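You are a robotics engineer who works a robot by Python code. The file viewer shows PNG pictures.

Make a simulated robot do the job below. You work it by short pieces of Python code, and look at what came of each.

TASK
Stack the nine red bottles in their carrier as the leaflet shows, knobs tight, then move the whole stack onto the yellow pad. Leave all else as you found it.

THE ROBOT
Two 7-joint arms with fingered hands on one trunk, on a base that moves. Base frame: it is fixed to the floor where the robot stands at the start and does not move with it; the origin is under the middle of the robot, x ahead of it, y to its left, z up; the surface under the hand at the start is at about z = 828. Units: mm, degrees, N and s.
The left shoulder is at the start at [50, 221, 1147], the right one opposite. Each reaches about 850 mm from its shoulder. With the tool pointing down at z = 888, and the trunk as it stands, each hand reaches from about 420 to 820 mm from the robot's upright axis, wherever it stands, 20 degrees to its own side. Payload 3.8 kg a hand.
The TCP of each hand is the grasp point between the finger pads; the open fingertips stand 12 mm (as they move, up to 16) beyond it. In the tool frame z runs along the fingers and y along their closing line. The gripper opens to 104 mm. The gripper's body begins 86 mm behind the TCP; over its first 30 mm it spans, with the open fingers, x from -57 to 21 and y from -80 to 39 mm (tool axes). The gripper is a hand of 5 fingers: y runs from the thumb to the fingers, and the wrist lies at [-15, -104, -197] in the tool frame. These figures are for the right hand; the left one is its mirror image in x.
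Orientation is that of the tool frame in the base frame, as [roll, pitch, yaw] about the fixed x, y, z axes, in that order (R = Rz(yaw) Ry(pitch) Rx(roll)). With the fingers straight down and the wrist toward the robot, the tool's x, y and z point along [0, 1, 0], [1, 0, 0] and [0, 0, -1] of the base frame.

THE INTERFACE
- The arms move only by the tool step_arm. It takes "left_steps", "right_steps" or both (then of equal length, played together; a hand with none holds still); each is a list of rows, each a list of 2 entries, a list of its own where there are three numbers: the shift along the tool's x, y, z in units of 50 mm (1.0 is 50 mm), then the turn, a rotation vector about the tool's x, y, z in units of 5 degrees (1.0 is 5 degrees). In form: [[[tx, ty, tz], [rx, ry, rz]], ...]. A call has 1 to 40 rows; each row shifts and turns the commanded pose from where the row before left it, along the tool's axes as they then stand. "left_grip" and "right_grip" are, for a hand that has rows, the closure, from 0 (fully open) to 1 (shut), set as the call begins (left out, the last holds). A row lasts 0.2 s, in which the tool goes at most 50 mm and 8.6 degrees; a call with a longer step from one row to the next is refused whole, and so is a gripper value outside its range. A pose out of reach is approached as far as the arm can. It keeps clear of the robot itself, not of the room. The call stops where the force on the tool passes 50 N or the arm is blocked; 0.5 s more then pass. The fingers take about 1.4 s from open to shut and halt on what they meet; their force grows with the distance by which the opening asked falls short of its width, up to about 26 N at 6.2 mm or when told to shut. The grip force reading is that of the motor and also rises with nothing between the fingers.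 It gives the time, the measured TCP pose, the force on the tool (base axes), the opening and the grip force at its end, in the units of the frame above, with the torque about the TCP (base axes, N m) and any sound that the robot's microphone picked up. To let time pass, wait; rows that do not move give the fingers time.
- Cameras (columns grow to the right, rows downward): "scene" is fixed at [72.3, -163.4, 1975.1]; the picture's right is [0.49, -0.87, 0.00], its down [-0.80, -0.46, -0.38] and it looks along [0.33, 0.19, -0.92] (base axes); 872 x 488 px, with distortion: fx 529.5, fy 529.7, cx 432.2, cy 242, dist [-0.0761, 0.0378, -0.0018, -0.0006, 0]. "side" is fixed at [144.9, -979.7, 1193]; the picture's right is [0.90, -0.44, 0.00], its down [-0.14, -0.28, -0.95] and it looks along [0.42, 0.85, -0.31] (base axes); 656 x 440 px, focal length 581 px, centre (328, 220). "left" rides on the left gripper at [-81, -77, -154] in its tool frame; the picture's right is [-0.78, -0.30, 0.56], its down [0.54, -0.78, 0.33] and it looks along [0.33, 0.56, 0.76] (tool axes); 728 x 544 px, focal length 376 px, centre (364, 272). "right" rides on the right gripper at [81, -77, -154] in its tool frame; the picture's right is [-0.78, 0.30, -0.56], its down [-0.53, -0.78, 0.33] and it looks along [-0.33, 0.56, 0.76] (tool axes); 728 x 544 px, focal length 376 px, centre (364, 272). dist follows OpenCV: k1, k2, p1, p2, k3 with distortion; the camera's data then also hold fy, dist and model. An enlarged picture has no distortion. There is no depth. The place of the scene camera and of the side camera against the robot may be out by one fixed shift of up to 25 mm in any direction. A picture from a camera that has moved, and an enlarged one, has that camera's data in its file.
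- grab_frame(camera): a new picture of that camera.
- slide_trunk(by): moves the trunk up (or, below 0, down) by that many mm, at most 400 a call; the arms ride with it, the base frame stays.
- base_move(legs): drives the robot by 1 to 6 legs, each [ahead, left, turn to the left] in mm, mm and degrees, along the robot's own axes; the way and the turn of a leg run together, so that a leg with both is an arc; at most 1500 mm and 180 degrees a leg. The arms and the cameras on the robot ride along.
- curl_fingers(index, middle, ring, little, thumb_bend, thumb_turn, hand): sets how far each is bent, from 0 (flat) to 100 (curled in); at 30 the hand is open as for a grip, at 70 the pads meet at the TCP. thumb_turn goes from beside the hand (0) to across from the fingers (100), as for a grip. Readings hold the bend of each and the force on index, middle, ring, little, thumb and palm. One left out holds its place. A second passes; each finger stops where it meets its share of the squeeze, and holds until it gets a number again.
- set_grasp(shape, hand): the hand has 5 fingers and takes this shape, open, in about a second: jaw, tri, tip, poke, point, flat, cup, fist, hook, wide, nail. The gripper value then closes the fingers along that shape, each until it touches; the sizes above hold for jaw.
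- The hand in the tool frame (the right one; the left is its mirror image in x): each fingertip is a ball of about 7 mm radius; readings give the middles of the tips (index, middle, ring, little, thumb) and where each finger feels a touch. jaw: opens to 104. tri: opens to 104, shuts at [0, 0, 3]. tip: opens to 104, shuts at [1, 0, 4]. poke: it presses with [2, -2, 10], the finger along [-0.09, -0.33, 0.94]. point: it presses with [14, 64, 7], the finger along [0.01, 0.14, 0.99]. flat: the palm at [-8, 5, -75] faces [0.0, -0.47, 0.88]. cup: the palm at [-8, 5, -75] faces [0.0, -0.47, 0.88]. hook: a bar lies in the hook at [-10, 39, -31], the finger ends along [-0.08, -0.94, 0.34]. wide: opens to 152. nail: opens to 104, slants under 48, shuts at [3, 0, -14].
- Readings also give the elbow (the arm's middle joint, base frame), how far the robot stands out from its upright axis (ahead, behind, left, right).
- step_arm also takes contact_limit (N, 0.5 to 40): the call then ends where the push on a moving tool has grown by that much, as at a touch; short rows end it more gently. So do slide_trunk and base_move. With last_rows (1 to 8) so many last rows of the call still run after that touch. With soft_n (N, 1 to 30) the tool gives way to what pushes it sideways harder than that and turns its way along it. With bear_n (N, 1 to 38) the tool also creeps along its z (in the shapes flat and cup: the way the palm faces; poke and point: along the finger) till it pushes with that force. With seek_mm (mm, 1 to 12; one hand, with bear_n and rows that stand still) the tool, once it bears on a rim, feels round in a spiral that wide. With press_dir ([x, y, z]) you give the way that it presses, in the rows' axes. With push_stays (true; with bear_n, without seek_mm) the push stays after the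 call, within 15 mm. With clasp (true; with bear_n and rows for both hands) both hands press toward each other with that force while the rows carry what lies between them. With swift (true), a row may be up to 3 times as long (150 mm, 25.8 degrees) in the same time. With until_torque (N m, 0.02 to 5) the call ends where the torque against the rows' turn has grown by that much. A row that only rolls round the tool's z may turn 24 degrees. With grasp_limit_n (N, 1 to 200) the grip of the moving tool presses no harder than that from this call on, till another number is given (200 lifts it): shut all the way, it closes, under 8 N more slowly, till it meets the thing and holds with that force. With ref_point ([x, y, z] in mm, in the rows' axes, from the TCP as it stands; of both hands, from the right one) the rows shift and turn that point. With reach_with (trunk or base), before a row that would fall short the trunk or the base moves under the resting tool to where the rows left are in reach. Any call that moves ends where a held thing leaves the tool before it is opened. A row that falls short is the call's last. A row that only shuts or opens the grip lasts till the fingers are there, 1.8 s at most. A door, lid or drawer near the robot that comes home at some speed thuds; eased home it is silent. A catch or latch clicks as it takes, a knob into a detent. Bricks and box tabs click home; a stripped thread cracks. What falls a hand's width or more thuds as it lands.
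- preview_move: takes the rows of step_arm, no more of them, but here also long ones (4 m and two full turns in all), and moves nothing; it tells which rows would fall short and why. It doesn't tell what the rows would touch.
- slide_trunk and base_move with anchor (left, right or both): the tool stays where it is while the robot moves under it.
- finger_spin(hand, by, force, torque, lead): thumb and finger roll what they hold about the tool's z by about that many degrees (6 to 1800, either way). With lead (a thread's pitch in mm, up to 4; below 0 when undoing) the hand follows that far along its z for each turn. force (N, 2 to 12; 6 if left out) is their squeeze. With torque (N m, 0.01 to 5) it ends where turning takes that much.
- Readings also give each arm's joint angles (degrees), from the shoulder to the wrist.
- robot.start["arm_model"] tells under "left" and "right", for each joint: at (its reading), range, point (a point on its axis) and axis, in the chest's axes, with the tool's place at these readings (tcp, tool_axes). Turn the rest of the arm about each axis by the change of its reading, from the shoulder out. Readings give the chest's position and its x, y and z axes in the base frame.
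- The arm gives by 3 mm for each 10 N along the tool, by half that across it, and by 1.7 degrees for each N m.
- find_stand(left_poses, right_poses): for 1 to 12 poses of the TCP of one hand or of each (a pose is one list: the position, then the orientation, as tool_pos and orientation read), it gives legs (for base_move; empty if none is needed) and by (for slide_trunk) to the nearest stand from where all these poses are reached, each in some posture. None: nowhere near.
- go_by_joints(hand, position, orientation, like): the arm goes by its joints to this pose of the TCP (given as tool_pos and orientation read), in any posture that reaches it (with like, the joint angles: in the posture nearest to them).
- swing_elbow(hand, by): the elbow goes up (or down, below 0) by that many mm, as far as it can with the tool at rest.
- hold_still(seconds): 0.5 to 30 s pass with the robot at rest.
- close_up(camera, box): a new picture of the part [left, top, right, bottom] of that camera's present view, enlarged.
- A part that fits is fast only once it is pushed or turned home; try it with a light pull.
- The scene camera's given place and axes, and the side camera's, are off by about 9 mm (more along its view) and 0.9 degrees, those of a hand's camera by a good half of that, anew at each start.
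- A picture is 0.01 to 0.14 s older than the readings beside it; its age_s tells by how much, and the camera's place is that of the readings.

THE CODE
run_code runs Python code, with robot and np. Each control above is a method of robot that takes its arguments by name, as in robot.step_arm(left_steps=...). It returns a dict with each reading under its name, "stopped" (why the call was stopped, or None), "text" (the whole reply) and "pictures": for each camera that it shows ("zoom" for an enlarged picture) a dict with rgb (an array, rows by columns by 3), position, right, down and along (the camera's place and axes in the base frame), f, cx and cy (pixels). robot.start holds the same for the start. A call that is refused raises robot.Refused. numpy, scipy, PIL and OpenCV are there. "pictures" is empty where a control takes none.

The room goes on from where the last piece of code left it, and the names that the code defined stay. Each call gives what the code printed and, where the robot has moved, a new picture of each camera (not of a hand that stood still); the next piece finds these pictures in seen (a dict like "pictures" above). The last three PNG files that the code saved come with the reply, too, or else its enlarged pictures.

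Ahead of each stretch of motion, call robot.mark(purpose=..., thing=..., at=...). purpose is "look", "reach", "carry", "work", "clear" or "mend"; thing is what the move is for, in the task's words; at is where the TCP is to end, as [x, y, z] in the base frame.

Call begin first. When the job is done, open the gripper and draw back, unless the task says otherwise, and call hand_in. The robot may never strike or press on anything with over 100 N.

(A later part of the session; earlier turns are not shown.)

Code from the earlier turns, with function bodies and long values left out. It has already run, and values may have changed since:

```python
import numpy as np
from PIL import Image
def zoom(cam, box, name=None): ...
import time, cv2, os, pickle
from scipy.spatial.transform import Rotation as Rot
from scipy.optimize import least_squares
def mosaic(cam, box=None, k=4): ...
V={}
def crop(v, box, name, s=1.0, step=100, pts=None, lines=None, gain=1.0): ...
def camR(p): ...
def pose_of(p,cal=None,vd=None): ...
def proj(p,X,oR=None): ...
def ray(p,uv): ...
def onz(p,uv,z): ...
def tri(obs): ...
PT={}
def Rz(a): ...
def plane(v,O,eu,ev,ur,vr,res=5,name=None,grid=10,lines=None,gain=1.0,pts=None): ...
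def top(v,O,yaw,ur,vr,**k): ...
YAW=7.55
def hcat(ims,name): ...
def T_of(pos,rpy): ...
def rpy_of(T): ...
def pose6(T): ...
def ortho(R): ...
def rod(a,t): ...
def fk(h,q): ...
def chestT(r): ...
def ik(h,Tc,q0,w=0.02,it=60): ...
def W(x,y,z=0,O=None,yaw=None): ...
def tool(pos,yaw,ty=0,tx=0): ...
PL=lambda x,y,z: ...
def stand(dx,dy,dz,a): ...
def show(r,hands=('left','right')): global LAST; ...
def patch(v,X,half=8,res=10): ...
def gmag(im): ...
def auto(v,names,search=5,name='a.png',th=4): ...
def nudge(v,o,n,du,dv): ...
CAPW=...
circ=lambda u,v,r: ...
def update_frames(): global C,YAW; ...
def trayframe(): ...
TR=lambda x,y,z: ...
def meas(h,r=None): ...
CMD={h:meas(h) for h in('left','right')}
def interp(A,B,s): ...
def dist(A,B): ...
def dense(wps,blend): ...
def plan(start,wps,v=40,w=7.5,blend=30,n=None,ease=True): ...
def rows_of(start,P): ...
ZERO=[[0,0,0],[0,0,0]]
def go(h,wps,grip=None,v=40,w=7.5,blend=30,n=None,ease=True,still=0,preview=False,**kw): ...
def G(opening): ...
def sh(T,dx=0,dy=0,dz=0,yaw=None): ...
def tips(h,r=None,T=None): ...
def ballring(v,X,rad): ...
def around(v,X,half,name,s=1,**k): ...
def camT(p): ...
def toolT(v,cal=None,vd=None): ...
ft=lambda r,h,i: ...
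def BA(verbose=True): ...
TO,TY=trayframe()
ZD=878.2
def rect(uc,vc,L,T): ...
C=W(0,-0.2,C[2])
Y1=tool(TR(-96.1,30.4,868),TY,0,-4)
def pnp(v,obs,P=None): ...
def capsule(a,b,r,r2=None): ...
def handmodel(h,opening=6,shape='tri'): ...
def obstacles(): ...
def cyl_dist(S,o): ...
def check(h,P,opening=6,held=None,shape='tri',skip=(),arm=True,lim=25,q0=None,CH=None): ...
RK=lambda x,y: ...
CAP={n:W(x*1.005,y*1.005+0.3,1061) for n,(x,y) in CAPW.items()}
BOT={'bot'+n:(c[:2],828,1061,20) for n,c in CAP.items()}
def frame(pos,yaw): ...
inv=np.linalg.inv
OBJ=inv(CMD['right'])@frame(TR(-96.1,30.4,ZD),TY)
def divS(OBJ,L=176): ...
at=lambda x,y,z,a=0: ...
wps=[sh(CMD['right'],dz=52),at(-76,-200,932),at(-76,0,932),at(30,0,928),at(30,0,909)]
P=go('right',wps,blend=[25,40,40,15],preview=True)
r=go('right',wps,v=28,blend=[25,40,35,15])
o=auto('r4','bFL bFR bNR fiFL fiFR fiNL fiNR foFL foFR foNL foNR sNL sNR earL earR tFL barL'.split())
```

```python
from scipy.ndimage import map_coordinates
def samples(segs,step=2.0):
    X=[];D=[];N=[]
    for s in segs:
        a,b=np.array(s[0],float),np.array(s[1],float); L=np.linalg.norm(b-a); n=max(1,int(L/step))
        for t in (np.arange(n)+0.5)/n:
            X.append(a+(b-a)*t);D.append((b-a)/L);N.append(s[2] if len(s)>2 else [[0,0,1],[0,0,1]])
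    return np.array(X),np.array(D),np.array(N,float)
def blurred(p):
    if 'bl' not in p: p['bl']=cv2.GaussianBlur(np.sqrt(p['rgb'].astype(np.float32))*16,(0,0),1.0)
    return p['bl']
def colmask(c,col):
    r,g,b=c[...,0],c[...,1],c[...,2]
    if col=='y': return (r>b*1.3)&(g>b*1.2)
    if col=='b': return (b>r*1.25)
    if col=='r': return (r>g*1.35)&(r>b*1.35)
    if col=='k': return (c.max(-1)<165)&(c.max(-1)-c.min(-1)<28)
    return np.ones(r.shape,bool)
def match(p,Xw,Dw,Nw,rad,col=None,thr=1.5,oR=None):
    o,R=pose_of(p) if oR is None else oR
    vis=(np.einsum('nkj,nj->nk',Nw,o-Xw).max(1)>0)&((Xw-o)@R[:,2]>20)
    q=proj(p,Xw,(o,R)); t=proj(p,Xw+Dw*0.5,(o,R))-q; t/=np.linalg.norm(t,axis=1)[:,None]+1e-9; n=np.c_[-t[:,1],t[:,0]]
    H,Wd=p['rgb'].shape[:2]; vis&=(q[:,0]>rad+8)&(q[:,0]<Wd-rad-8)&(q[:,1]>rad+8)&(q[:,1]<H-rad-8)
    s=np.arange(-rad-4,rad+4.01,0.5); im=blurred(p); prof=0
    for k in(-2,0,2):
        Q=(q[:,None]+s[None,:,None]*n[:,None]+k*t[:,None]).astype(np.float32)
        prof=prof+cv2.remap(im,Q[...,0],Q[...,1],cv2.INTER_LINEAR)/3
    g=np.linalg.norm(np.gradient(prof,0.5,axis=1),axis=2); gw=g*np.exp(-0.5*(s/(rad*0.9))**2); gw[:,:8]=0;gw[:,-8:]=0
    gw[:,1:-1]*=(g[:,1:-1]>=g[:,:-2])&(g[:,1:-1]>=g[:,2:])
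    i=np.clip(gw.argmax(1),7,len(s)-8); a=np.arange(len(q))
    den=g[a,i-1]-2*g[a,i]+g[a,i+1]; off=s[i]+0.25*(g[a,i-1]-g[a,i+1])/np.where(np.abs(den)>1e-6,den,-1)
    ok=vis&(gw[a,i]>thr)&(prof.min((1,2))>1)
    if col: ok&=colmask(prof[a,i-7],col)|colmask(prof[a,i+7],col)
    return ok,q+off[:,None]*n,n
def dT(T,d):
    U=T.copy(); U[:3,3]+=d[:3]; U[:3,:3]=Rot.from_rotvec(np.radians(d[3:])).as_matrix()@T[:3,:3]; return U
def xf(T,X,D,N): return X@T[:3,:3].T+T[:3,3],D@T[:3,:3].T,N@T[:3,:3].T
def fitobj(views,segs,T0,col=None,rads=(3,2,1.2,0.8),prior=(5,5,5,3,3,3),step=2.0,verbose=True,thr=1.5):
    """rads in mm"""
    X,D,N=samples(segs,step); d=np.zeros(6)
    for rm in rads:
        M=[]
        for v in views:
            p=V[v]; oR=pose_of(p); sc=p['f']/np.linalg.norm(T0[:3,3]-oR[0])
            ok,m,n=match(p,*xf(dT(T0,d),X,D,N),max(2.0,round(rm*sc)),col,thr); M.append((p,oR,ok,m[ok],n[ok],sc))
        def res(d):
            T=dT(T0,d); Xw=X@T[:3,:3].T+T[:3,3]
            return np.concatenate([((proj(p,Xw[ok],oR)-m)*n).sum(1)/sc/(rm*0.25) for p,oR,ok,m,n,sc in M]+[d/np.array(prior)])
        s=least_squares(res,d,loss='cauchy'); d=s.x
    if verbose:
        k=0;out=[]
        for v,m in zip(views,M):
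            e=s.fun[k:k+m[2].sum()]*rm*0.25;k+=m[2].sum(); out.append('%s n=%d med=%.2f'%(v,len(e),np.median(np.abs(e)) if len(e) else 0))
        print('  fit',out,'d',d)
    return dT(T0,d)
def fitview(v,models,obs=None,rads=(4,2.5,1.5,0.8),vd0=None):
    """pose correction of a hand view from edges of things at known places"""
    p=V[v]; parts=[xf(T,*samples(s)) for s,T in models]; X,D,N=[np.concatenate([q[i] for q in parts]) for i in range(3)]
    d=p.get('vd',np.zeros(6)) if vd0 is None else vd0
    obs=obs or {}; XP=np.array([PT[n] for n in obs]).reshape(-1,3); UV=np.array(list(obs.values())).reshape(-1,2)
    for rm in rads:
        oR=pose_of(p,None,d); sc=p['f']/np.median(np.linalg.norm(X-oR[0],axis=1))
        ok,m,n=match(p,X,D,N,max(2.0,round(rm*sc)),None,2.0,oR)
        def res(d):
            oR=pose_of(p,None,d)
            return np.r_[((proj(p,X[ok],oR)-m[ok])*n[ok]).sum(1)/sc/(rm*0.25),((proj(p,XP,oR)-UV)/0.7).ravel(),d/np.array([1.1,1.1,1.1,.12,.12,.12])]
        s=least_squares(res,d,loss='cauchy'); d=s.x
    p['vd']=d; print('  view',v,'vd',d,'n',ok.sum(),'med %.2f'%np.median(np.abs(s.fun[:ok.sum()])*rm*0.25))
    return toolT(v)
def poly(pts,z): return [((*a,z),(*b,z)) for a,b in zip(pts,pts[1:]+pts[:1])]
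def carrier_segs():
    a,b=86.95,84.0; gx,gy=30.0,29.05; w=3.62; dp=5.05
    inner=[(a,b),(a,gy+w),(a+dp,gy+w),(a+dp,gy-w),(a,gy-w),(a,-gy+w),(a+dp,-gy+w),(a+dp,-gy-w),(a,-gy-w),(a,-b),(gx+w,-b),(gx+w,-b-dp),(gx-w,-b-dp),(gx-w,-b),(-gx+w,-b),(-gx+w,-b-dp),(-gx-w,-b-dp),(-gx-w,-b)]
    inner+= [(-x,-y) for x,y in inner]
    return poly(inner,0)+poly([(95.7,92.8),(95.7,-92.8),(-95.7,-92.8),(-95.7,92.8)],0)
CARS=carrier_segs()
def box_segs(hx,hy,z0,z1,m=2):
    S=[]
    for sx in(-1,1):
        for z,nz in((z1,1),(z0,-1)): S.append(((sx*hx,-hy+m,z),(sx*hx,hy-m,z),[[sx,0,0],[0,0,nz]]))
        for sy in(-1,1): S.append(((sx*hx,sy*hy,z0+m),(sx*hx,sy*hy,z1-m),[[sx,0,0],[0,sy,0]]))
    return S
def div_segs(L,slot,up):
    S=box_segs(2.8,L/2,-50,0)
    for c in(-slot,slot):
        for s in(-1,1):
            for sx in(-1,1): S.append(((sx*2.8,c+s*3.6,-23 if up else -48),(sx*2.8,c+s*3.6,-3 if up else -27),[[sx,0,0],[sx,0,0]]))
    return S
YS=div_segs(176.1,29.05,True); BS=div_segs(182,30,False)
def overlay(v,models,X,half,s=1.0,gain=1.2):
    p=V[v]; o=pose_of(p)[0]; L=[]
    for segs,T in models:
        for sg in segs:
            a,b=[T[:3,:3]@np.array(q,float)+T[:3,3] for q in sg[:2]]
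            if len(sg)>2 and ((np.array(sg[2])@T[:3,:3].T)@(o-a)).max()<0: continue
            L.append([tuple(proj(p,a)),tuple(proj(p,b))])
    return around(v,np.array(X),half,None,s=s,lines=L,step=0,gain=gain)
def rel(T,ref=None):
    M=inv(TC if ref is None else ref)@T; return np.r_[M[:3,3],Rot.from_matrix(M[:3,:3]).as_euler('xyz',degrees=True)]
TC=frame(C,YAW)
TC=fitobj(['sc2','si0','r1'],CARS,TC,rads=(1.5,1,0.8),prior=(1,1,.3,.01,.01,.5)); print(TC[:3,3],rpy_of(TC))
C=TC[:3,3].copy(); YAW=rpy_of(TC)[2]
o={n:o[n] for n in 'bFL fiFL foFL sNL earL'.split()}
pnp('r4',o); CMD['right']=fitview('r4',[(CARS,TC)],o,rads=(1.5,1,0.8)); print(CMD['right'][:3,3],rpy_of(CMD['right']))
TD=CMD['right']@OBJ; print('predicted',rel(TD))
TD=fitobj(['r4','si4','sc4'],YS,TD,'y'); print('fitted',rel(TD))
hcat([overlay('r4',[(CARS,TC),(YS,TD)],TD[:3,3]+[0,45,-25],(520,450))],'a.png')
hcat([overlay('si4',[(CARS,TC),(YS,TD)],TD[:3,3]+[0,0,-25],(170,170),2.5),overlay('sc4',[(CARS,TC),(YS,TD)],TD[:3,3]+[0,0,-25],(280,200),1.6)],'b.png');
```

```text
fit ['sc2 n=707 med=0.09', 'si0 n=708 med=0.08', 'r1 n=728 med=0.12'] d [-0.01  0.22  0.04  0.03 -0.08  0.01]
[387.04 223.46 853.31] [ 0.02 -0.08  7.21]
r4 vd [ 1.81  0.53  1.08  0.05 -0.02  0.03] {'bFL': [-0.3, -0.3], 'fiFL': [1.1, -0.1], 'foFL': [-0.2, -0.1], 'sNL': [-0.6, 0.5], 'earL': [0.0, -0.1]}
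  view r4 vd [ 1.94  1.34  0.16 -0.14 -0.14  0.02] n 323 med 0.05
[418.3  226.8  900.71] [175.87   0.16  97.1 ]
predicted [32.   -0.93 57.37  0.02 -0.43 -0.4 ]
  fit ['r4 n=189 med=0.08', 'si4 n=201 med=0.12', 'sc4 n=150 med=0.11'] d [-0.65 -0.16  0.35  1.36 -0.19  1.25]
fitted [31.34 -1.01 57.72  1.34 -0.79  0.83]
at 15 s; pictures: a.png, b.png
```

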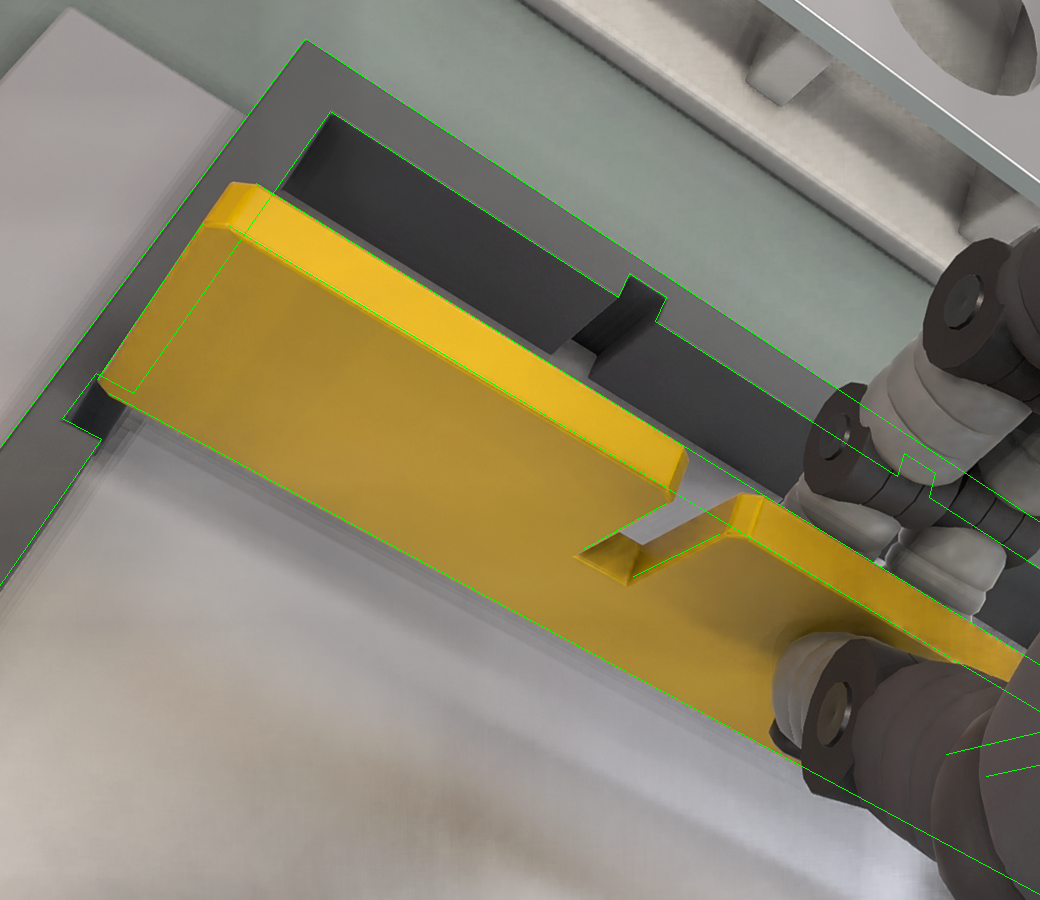

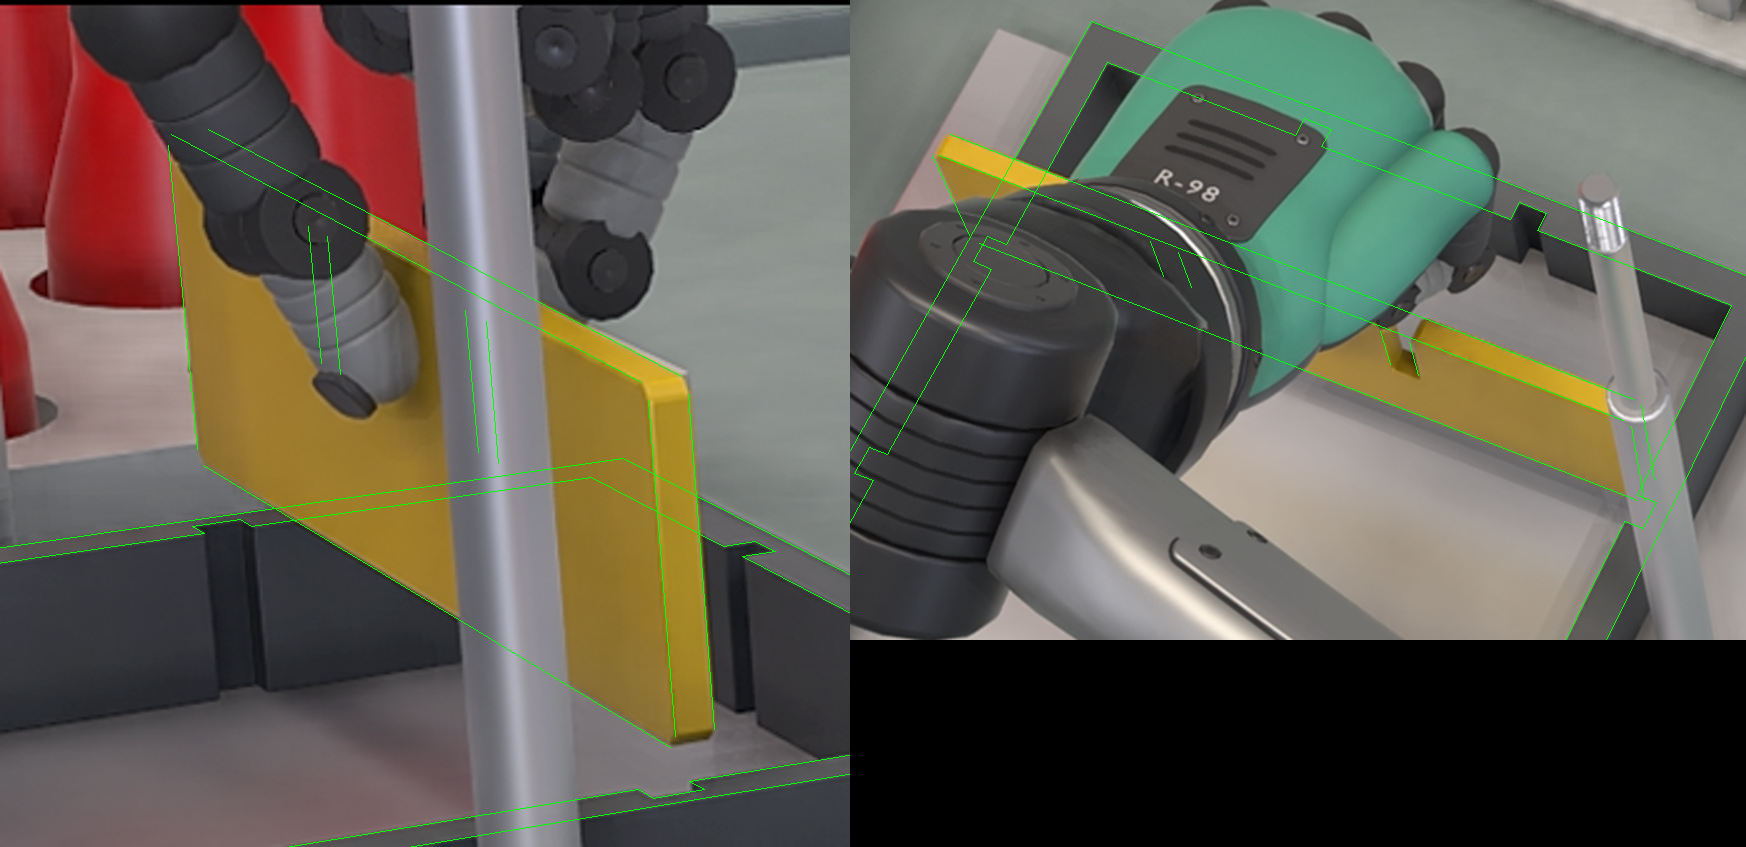

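```python
OBJ=inv(CMD['right'])@TD
atC=lambda x,y,z,a=0:TC@frame([x,y,z],a)@inv(OBJ)
r=go('right',[atC(30,0,52.5)],n=2)
def look(tag,hand='right',hb=[60,20,540,544],sib=[110,140,245,225],scb=[275,195,420,315]):
    vs=[]
    if hb: V[hand[0]+tag]=mosaic(hand,hb,4 if hb[2]-hb[0]<400 else 3); vs.append(hand[0]+tag)
    if sib: V['si'+tag]=mosaic('side',sib,6); vs.append('si'+tag)
    if scb: V['sc'+tag]=mosaic('scene',scb,6); vs.append('sc'+tag)
    return vs
vs=look('5')
T=fitview('r5',[(CARS,TC)]); print(T[:3,3]-CMD['right'][:3,3]); CMD['right']=T
TD=CMD['right']@OBJ; print('predicted',rel(TD))
TD=fitobj(vs,YS,TD,'y'); print('fitted',rel(TD))
hcat([overlay('si5',[(CARS,TC),(YS,TD)],TD[:3,3]+[0,0,-25],(170,170),2.5),overlay('sc5',[(CARS,TC),(YS,TD)],TD[:3,3]+[0,0,-25],(280,200),1.6)],'b.png');
```

```text
t 15.6 stopped: None
  right [416.5, 226.4, 894.6] [177.2, 1.4, 96.5] F [-0.5, 0.1, -0.7] M [-0.01, -0.02, 0.04] gap 1.3 gf 20.1 ff [8.0, 9.7, 0.0, 0.1, 17.8, 0.0] q [77.1, 11.7, -89.4, 87.9, -146.9, 80.3, -98.1]
   ["right joints allow a turn about the tool's z of: [80.0, -60.0]"]
   rows 2 meas-cmd [-0.25 -0.98 -0.88] [0.04 0.57 0.22]
  view r5 vd [ 0.93  0.28  0.05 -0.07 -0.1  -0.03] n 332 med 0.06
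[-0.55  0.45 -0.76]
predicted [29.6   0.51 51.74  0.06  0.47  0.05]
  fit ['r5 n=190 med=0.05', 'si5 n=201 med=0.10', 'sc5 n=143 med=0.09'] d [-0.07  0.07  0.04  0.03 -0.05 -0.08]
fitted [29.54  0.59 51.78  0.08  0.42 -0.03]
at 16 s; pictures: scene, right, side, b.png
```

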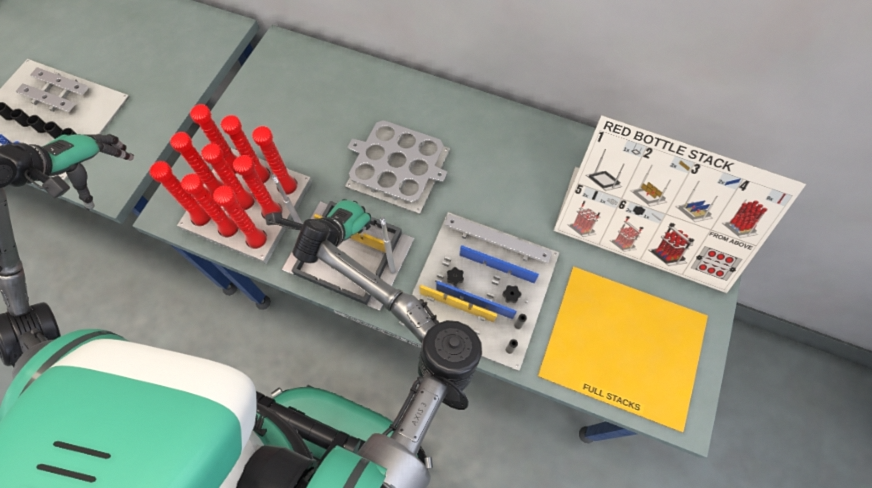

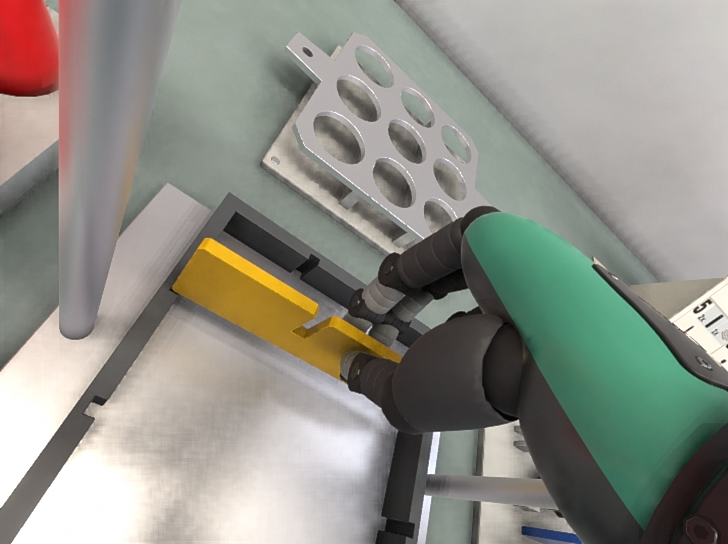

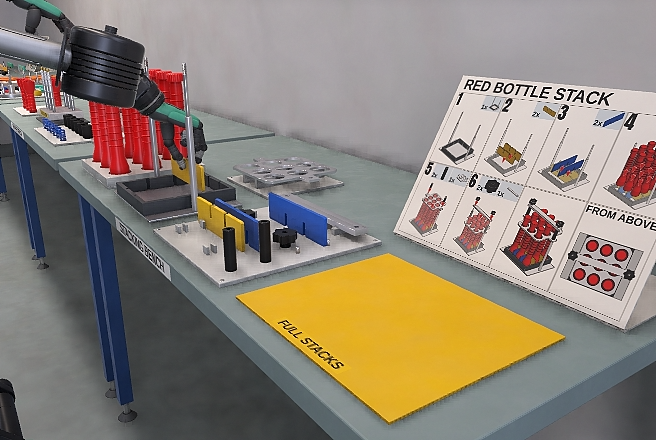

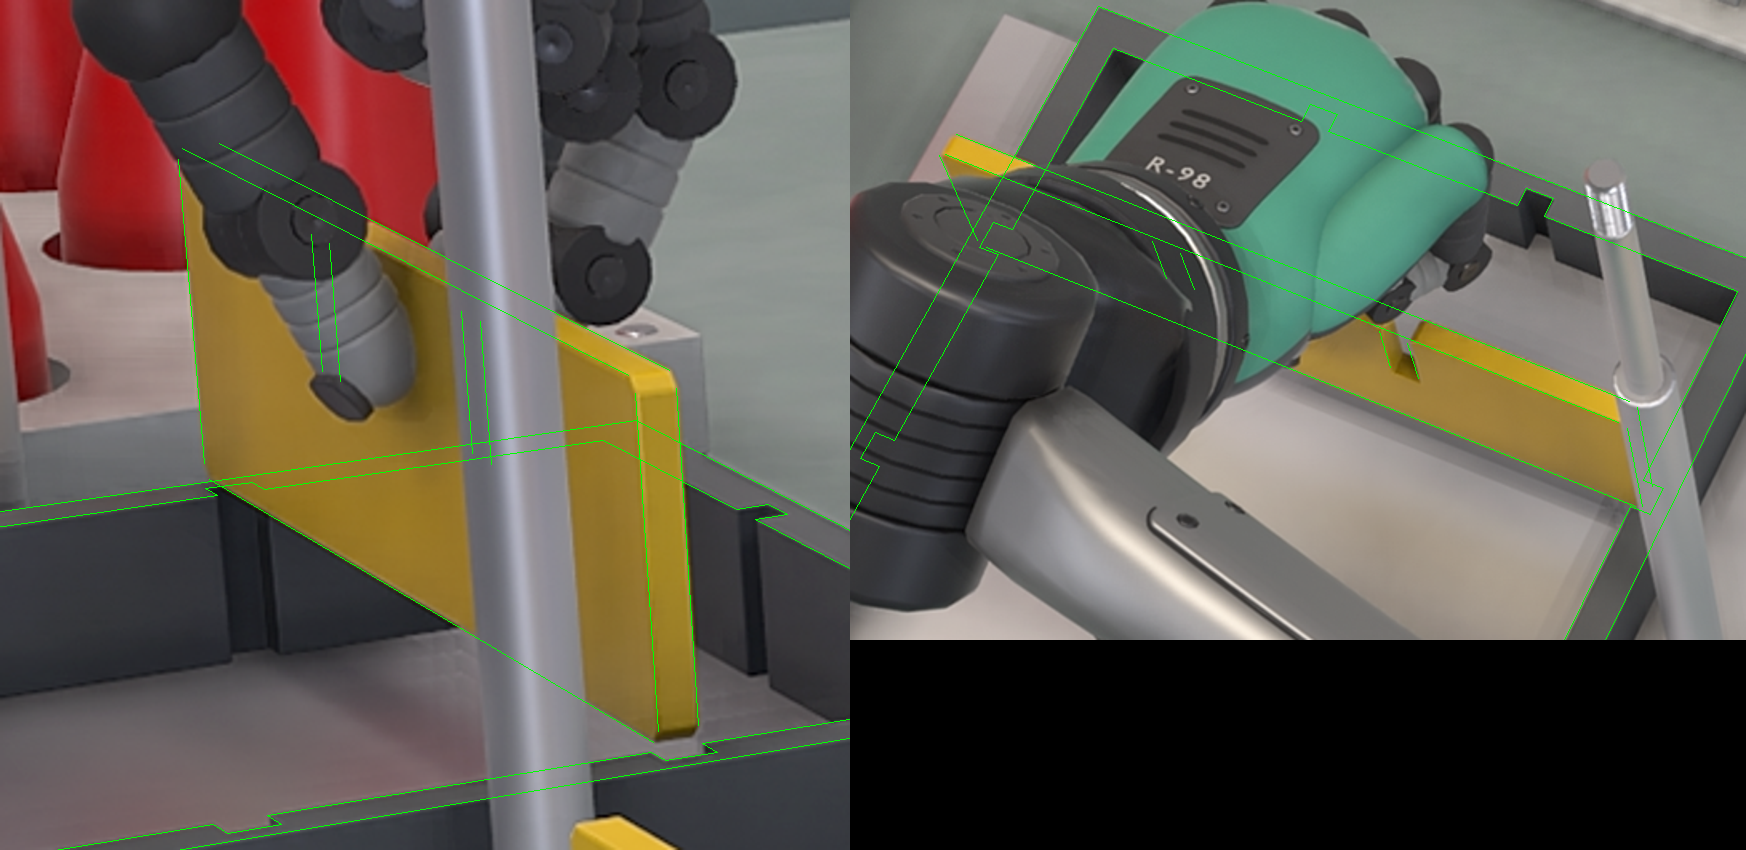

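```python
OBJ=inv(CMD['right'])@TD
P=[atC(30,0,51.5),atC(30,0,49.5),atC(30,0,46)]+[atC(30,0,z) for z in(41,36,31,27,24.5,22.5)]
def run(h,P,grip=None,still=0,**kw):
    rows=rows_of(CMD[h],P)+[ZERO]*still
    a={h+'_steps':rows}
    if grip is not None: a[h+'_grip']=float(grip)
    r=show(robot.step_arm(**a,**kw),[h])
    if P: CMD[h]=P[-1]
    M=meas(h); d=M[:3,3]-CMD[h][:3,3]; print('   rows',len(rows),'meas-cmd',d)
    if r['stopped'] or np.linalg.norm(d)>4: CMD[h]=M
    return r
r=run('right',P,contact_limit=5)
print(rel(meas('right')@OBJ))
```

```text
t 17.0 stopped: stopped in row 5 (right hand): the force on the tool changed by as much as was asked; the commanded pose now lies on the row's line, as far along as the tool got
  right [416.7, 224.9, 892.6] [176.5, 1.6, 96.4] F [-0.2, -0.2, 0.0] M [-0.01, -0.01, 0.01] gap 2.0 gf 20.4 ff [8.1, 10.4, 0.1, 0.1, 18.5, 0.1] q [77.1, 11.8, -90.0, 88.0, -147.7, 80.2, -97.6]
   ["right joints allow a turn about the tool's z of: [80.0, -60.0]", "stopped in row 5 (right hand): the force on the tool changed by as much as was asked; the commanded pose now lies on the row's line, as far along as the tool got"]
   rows 9 meas-cmd [-0.14 -2.42 27.16]
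[29.56 -2.36 49.66 -0.07 -0.19  0.06]
at 17 s; pictures: scene, side
```

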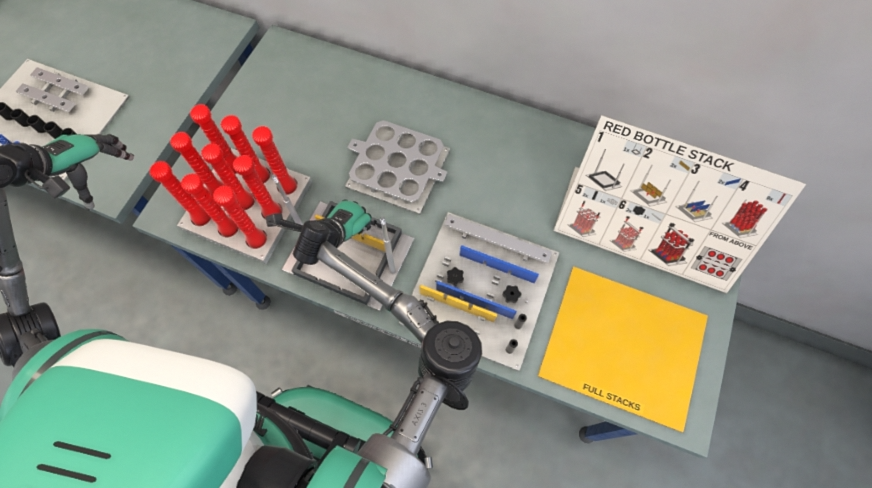

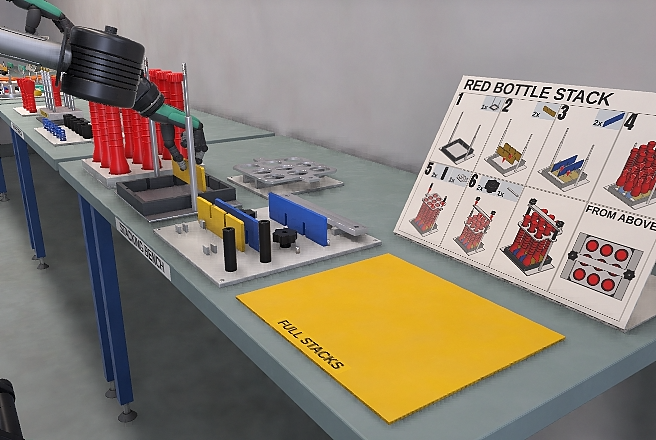

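```python
vs=look('6')
T=fitview('r6',[(CARS,TC)]); print(T[:3,3]-CMD['right'][:3,3]); CMD['right']=T
TD=CMD['right']@OBJ; print('predicted',rel(TD))
TD=fitobj(vs,YS,TD,'y'); print('fitted',rel(TD))
def ends(TD,L=176.1):
    M=inv(TC)@TD; return [(M@[0,s*L/2,-50,1])[:3] for s in(1,-1)]
print(ends(TD))
print(rel(fitobj(['sc6','si6'],CARS,TC,rads=(1.5,1,0.8),prior=(1,1,.3,.01,.01,.5))))
hcat([around('si6',W(30,-88,853),(60,60),None,s=7,step=0,gain=1.6),around('si6',W(30,88,853),(60,60),None,s=7,step=0,gain=1.6)],'a.png')
hcat([around('r6',W(30,88,853),(90,90),None,s=4,step=0,gain=1.6),around('sc6',W(30,-88,853),(60,60),None,s=6,step=0,gain=1.6)],'b.png');
```

```text
view r6 vd [ 0.98 -0.05  0.11 -0.05 -0.13 -0.05] n 323 med 0.06
[0.5  1.82 0.18]
predicted [30.26 -0.6  49.84 -0.2  -0.32 -0.04]
  fit ['r6 n=186 med=0.06', 'si6 n=198 med=0.11', 'sc6 n=143 med=0.10'] d [-0.46 -0.24  0.21  0.4  -1.24  0.1 ]
fitted [29.78 -0.78 50.05  0.04 -1.59  0.06]
[array([31.08, 87.31,  0.14]), array([ 31.25, -88.79,   0.01])]
  fit ['sc6 n=506 med=0.05', 'si6 n=648 med=0.10'] d [ 0.08  0.02 -0.04  0.02 -0.   -0.  ]
[ 0.08  0.01 -0.04  0.02 -0.01 -0.  ]
at 17 s; pictures: a.png, b.png
```

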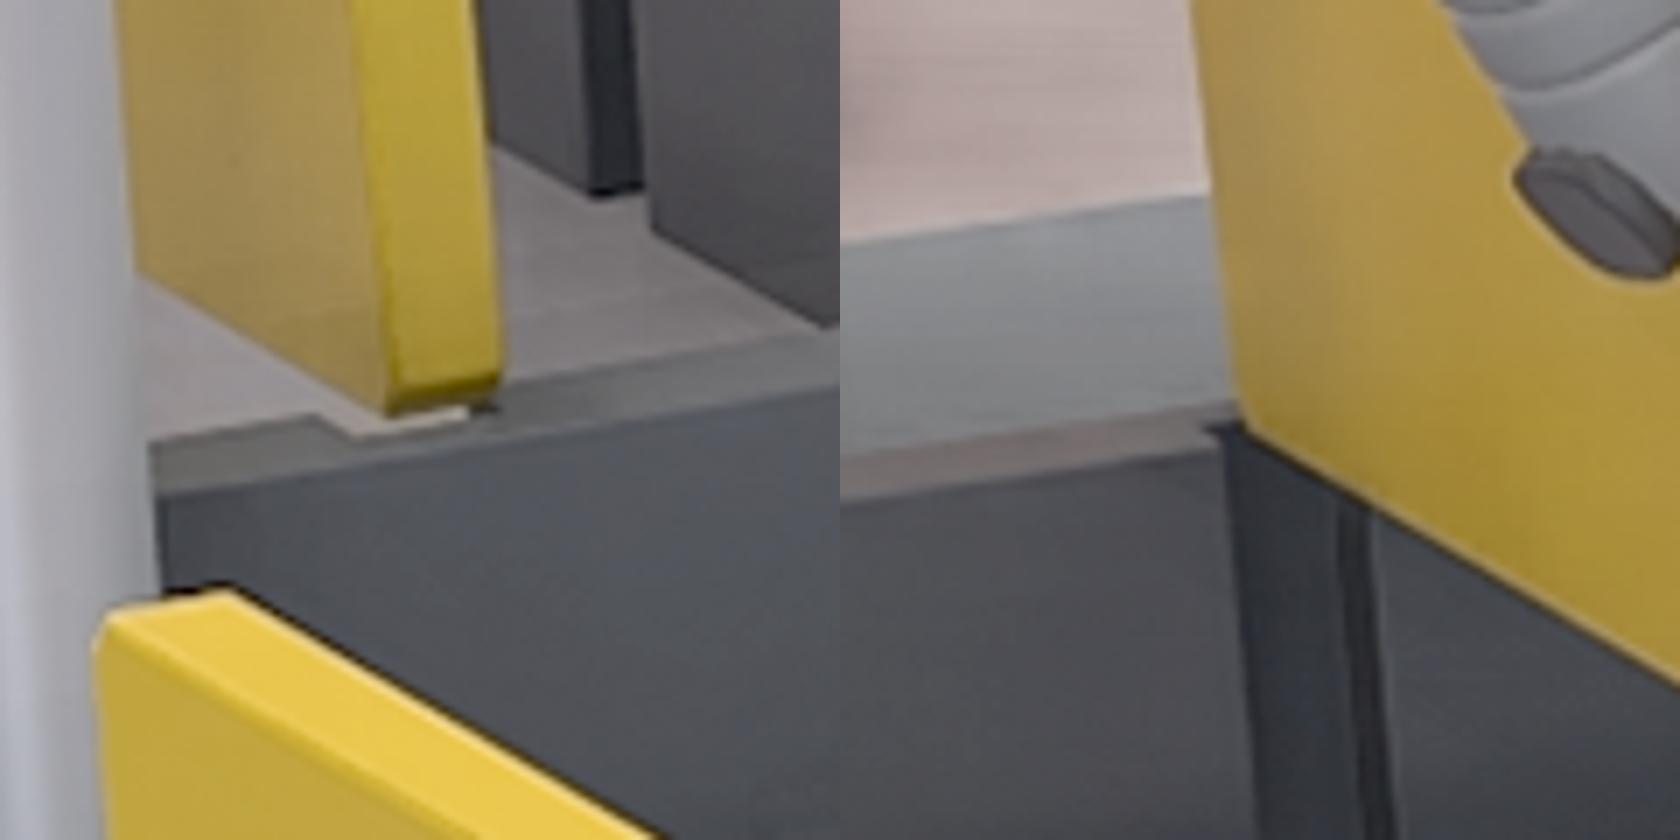

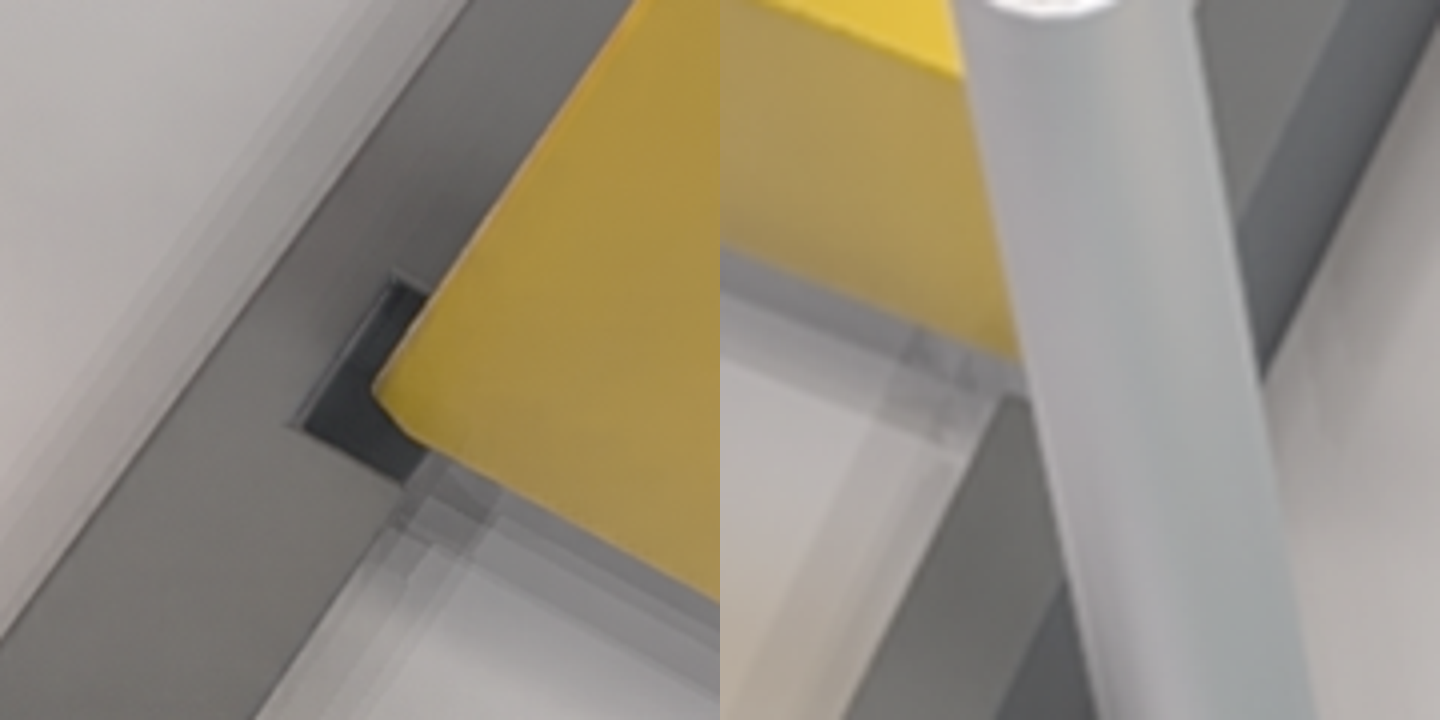

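```python
OBJ=inv(CMD['right'])@TD
def atB(x,y,z,a=0,tilt=0):
    """divider's lower edge middle at x,y,z of the carrier frame"""
    T=frame([x,y,z],a); T[:3,:3]=T[:3,:3]@Rot.from_euler('y',tilt,degrees=True).as_matrix()
    return TC@T@frame([0,0,50],0)@inv(OBJ)
robot.mark(purpose="work",thing="first yellow divider",at=list(atB(30,0,-26)[:3,3]))
r=run('right',[atB(30.15,-0.1,0.5,0,-1.3)])
def measure_div(tag,segs=None,col='y',L=176.1,hand='right',**k):
    global TD,OBJ
    vs=look(tag,hand,**k)
    T=fitview(vs[0],[(CARS,TC)]); print('  tool-cmd',T[:3,3]-CMD[hand][:3,3],np.degrees(Rot.from_matrix(T[:3,:3]@CMD[hand][:3,:3].T).as_rotvec())); CMD[hand]=T
    TD=fitobj(vs,segs or YS,T@OBJ,col); OBJ=inv(T)@TD; print('  fitted',rel(TD),ends(TD,L)); return vs
measure_div('7');
```

```text
t 17.3 stopped: None
  right [416.7, 224.8, 892.6] [176.5, 1.6, 96.4] F [-0.5, -0.6, 1.9] M [0.05, 0.02, 0.03] gap 2.1 gf 19.8 ff [8.1, 10.5, 0.0, 0.0, 18.9, 0.0] q [77.1, 11.8, -90.0, 88.0, -147.7, 80.1, -97.6]
   ["right joints allow a turn about the tool's z of: [80.0, -60.0]"]
   rows 1 meas-cmd [ 0.39 -2.48 -0.61]
  view r7 vd [ 0.77 -0.09  0.09 -0.05 -0.13 -0.04] n 326 med 0.06
  tool-cmd [ 0.78 -0.68 -0.47] [ 0.08 -0.28  0.07]
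  fit ['r7 n=186 med=0.07', 'si7 n=198 med=0.12', 'sc7 n=146 med=0.10'] d [-0.01  0.11  0.02  0.01 -0.16 -0.02]
  fitted [29.65 -0.78 50.03  0.03 -1.74  0.05] [array([31.09, 87.31,  0.11]), array([ 31.25, -88.79,   0.  ])]
at 17 s; pictures: scene, side, 324_zoom.png, 325_zoom.png, 326_zoom.png
```

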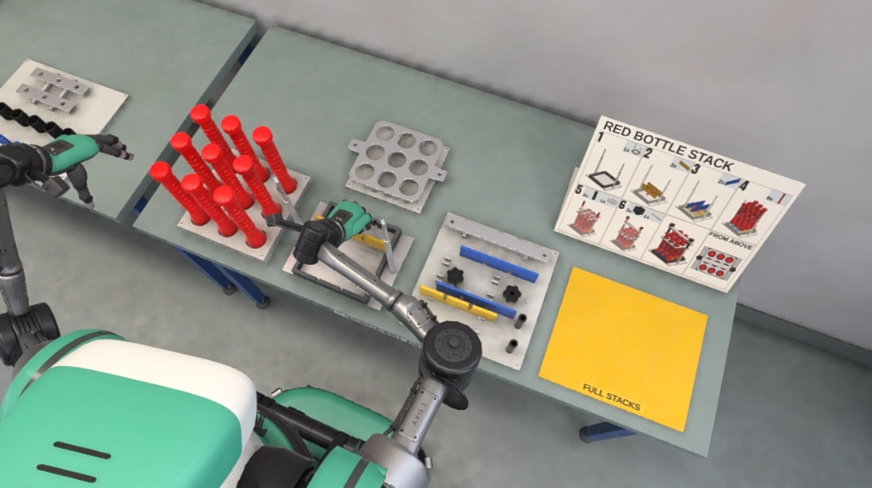

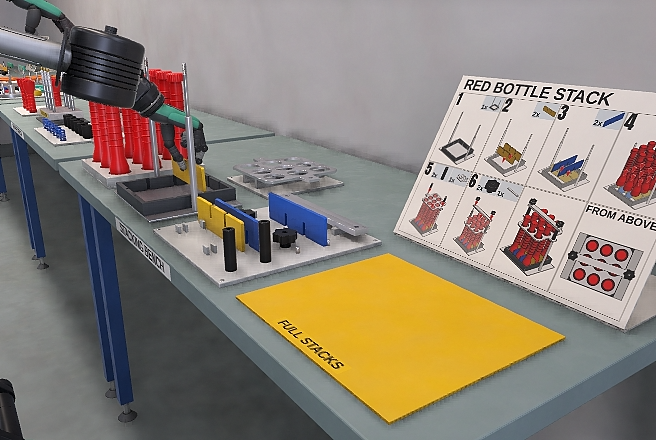

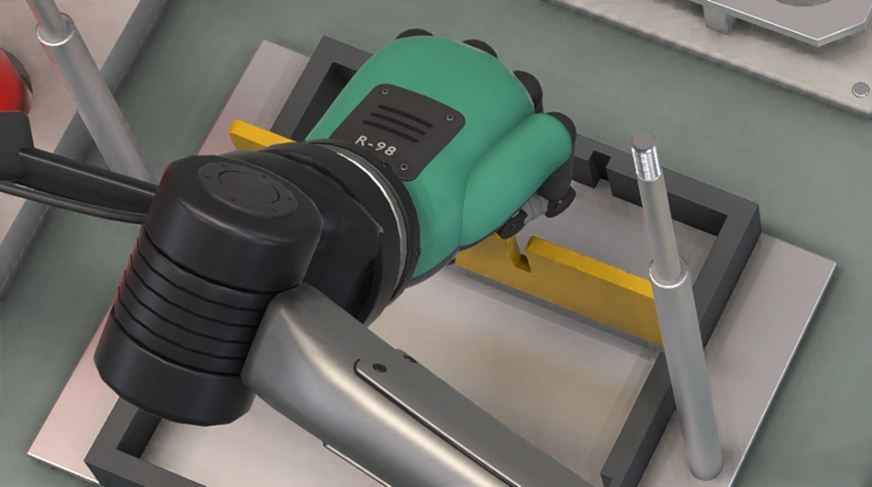

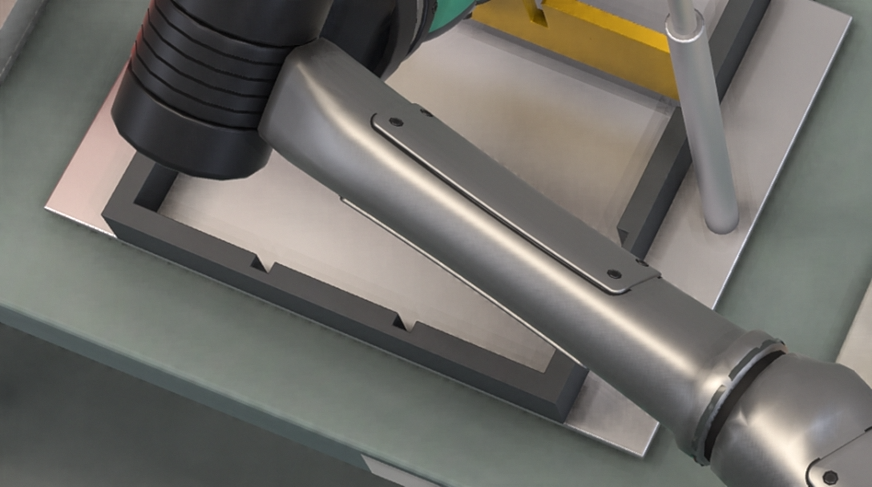

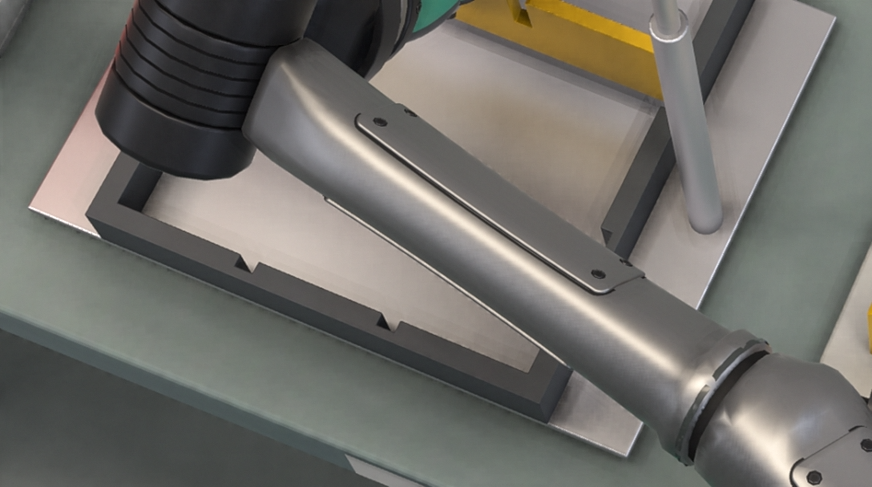

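```python
def nofile(): Image.new('RGB',(8,8)).save('a.png')
r=run('right',[sh(CMD['right'],dz=1.5)],still=2)
measure_div('8'); nofile()
```

```text
t 18.0 stopped: None
  right [415.3, 226.3, 895.1] [176.5, 1.6, 96.4] F [-0.7, 0.2, 0.2] M [0.03, 0.01, -0.02] gap 2.1 gf 19.3 ff [8.3, 10.1, 0.1, 0.0, 18.4, 0.1] q [77.3, 11.8, -89.9, 88.2, -147.5, 80.4, -97.6]
   ["right joints allow a turn about the tool's z of: [80.0, -60.0]"]
   rows 3 meas-cmd [-1.79 -0.3   0.86]
  view r8 vd [ 1.78 -0.8  -0.12 -0.13 -0.15 -0.1 ] n 318 med 0.05
  tool-cmd [-0.58  0.35  0.12] [-0.02 -0.    0.01]
  fit ['r8 n=186 med=0.06', 'si8 n=196 med=0.11', 'sc8 n=149 med=0.11'] d [-0.02  0.23 -0.14 -0.46 -0.23 -0.82]
  fitted [29.14 -0.11 51.51 -0.47 -1.91 -0.74] [array([31.97, 87.5 ,  0.83]), array([ 29.63, -88.58,   2.26])]
at 18 s; pictures: scene, side, a.png
```

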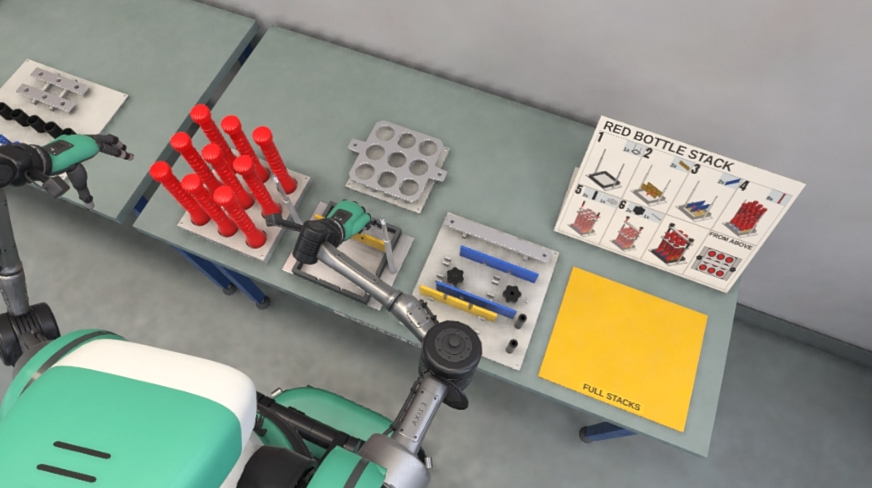

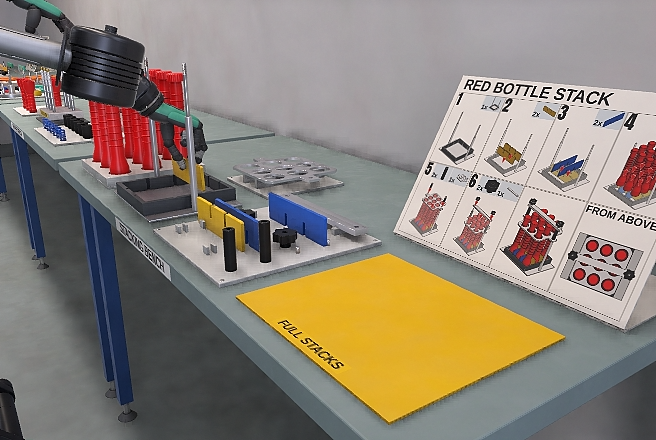

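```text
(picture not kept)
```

```python
r=run('right',[atB(30,0,1.6,0,0)],still=2)
measure_div('9'); nofile()
```

```text
t 18.7 stopped: None
  right [417.4, 226.4, 893.7] [178.5, 1.2, 97.2] F [-0.6, 0.1, -0.4] M [-0.01, 0.01, 0.0] gap 2.1 gf 20.0 ff [8.3, 10.0, 0.1, 0.0, 18.4, 0.0] q [77.3, 11.9, -89.1, 87.3, -145.2, 79.4, -99.6]
   ["right joints allow a turn about the tool's z of: [80.0, -50.0]"]
   rows 3 meas-cmd [ 0.4  -0.83 -0.73]
  view r9 vd [ 0.31  0.27  0.07 -0.06 -0.06 -0.09] n 333 med 0.05
  tool-cmd [-0.28  0.53 -0.23] [0.06 0.11 0.03]
  fit ['r9 n=186 med=0.06', 'si9 n=201 med=0.11', 'sc9 n=133 med=0.08'] d [-0.09  0.    0.1   0.   -0.06 -0.03]
  fitted [29.71  0.56 51.48  0.07  0.04 -0.01] [array([29.68, 88.68,  1.58]), array([ 29.67, -87.42,   1.37])]
at 19 s; pictures: scene, side, a.png
```

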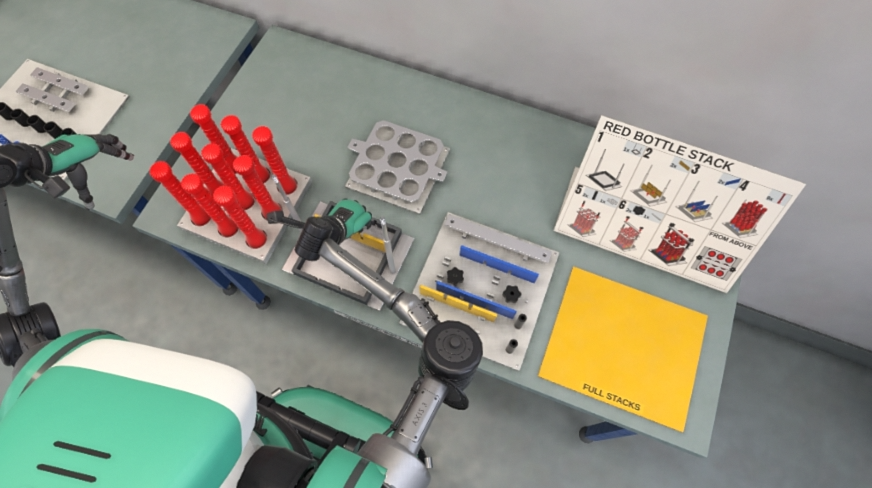

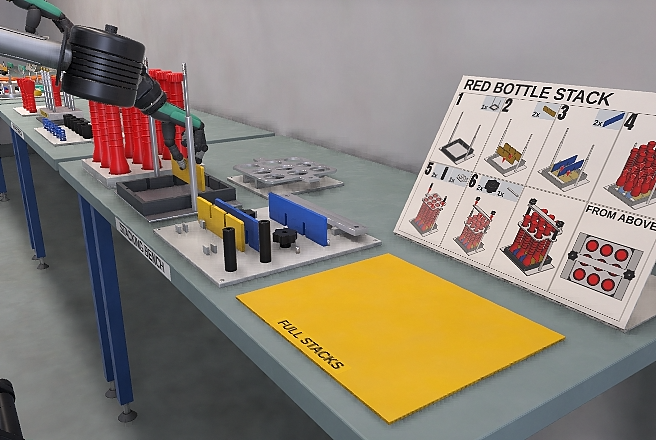

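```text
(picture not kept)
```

```python
T0=CMD['right'].copy()
r=run('right',[sh(T0,dz=-d) for d in(1.5,3,5,9,14,19,24,27,29.5)],contact_limit=5)
print(rel(meas('right')@OBJ))
```

```text
t 20.8 stopped: None
  right [417.3, 227.9, 866.9] [178.4, 1.2, 97.2] F [0.2, -1.0, 3.9] M [0.01, 0.01, 0.0] gap 2.1 gf 19.5 ff [8.6, 10.5, 0.1, 0.1, 19.2, 0.0] q [75.3, 11.2, -91.1, 84.9, -147.3, 76.6, -98.4]
   ["right joints allow a turn about the tool's z of: [70.0, -50.0]"]
   rows 9 meas-cmd [0.59 0.14 2.19]
[30.27  0.62 24.17  0.07  0.04  0.04]
at 21 s; pictures: scene, right, side
```

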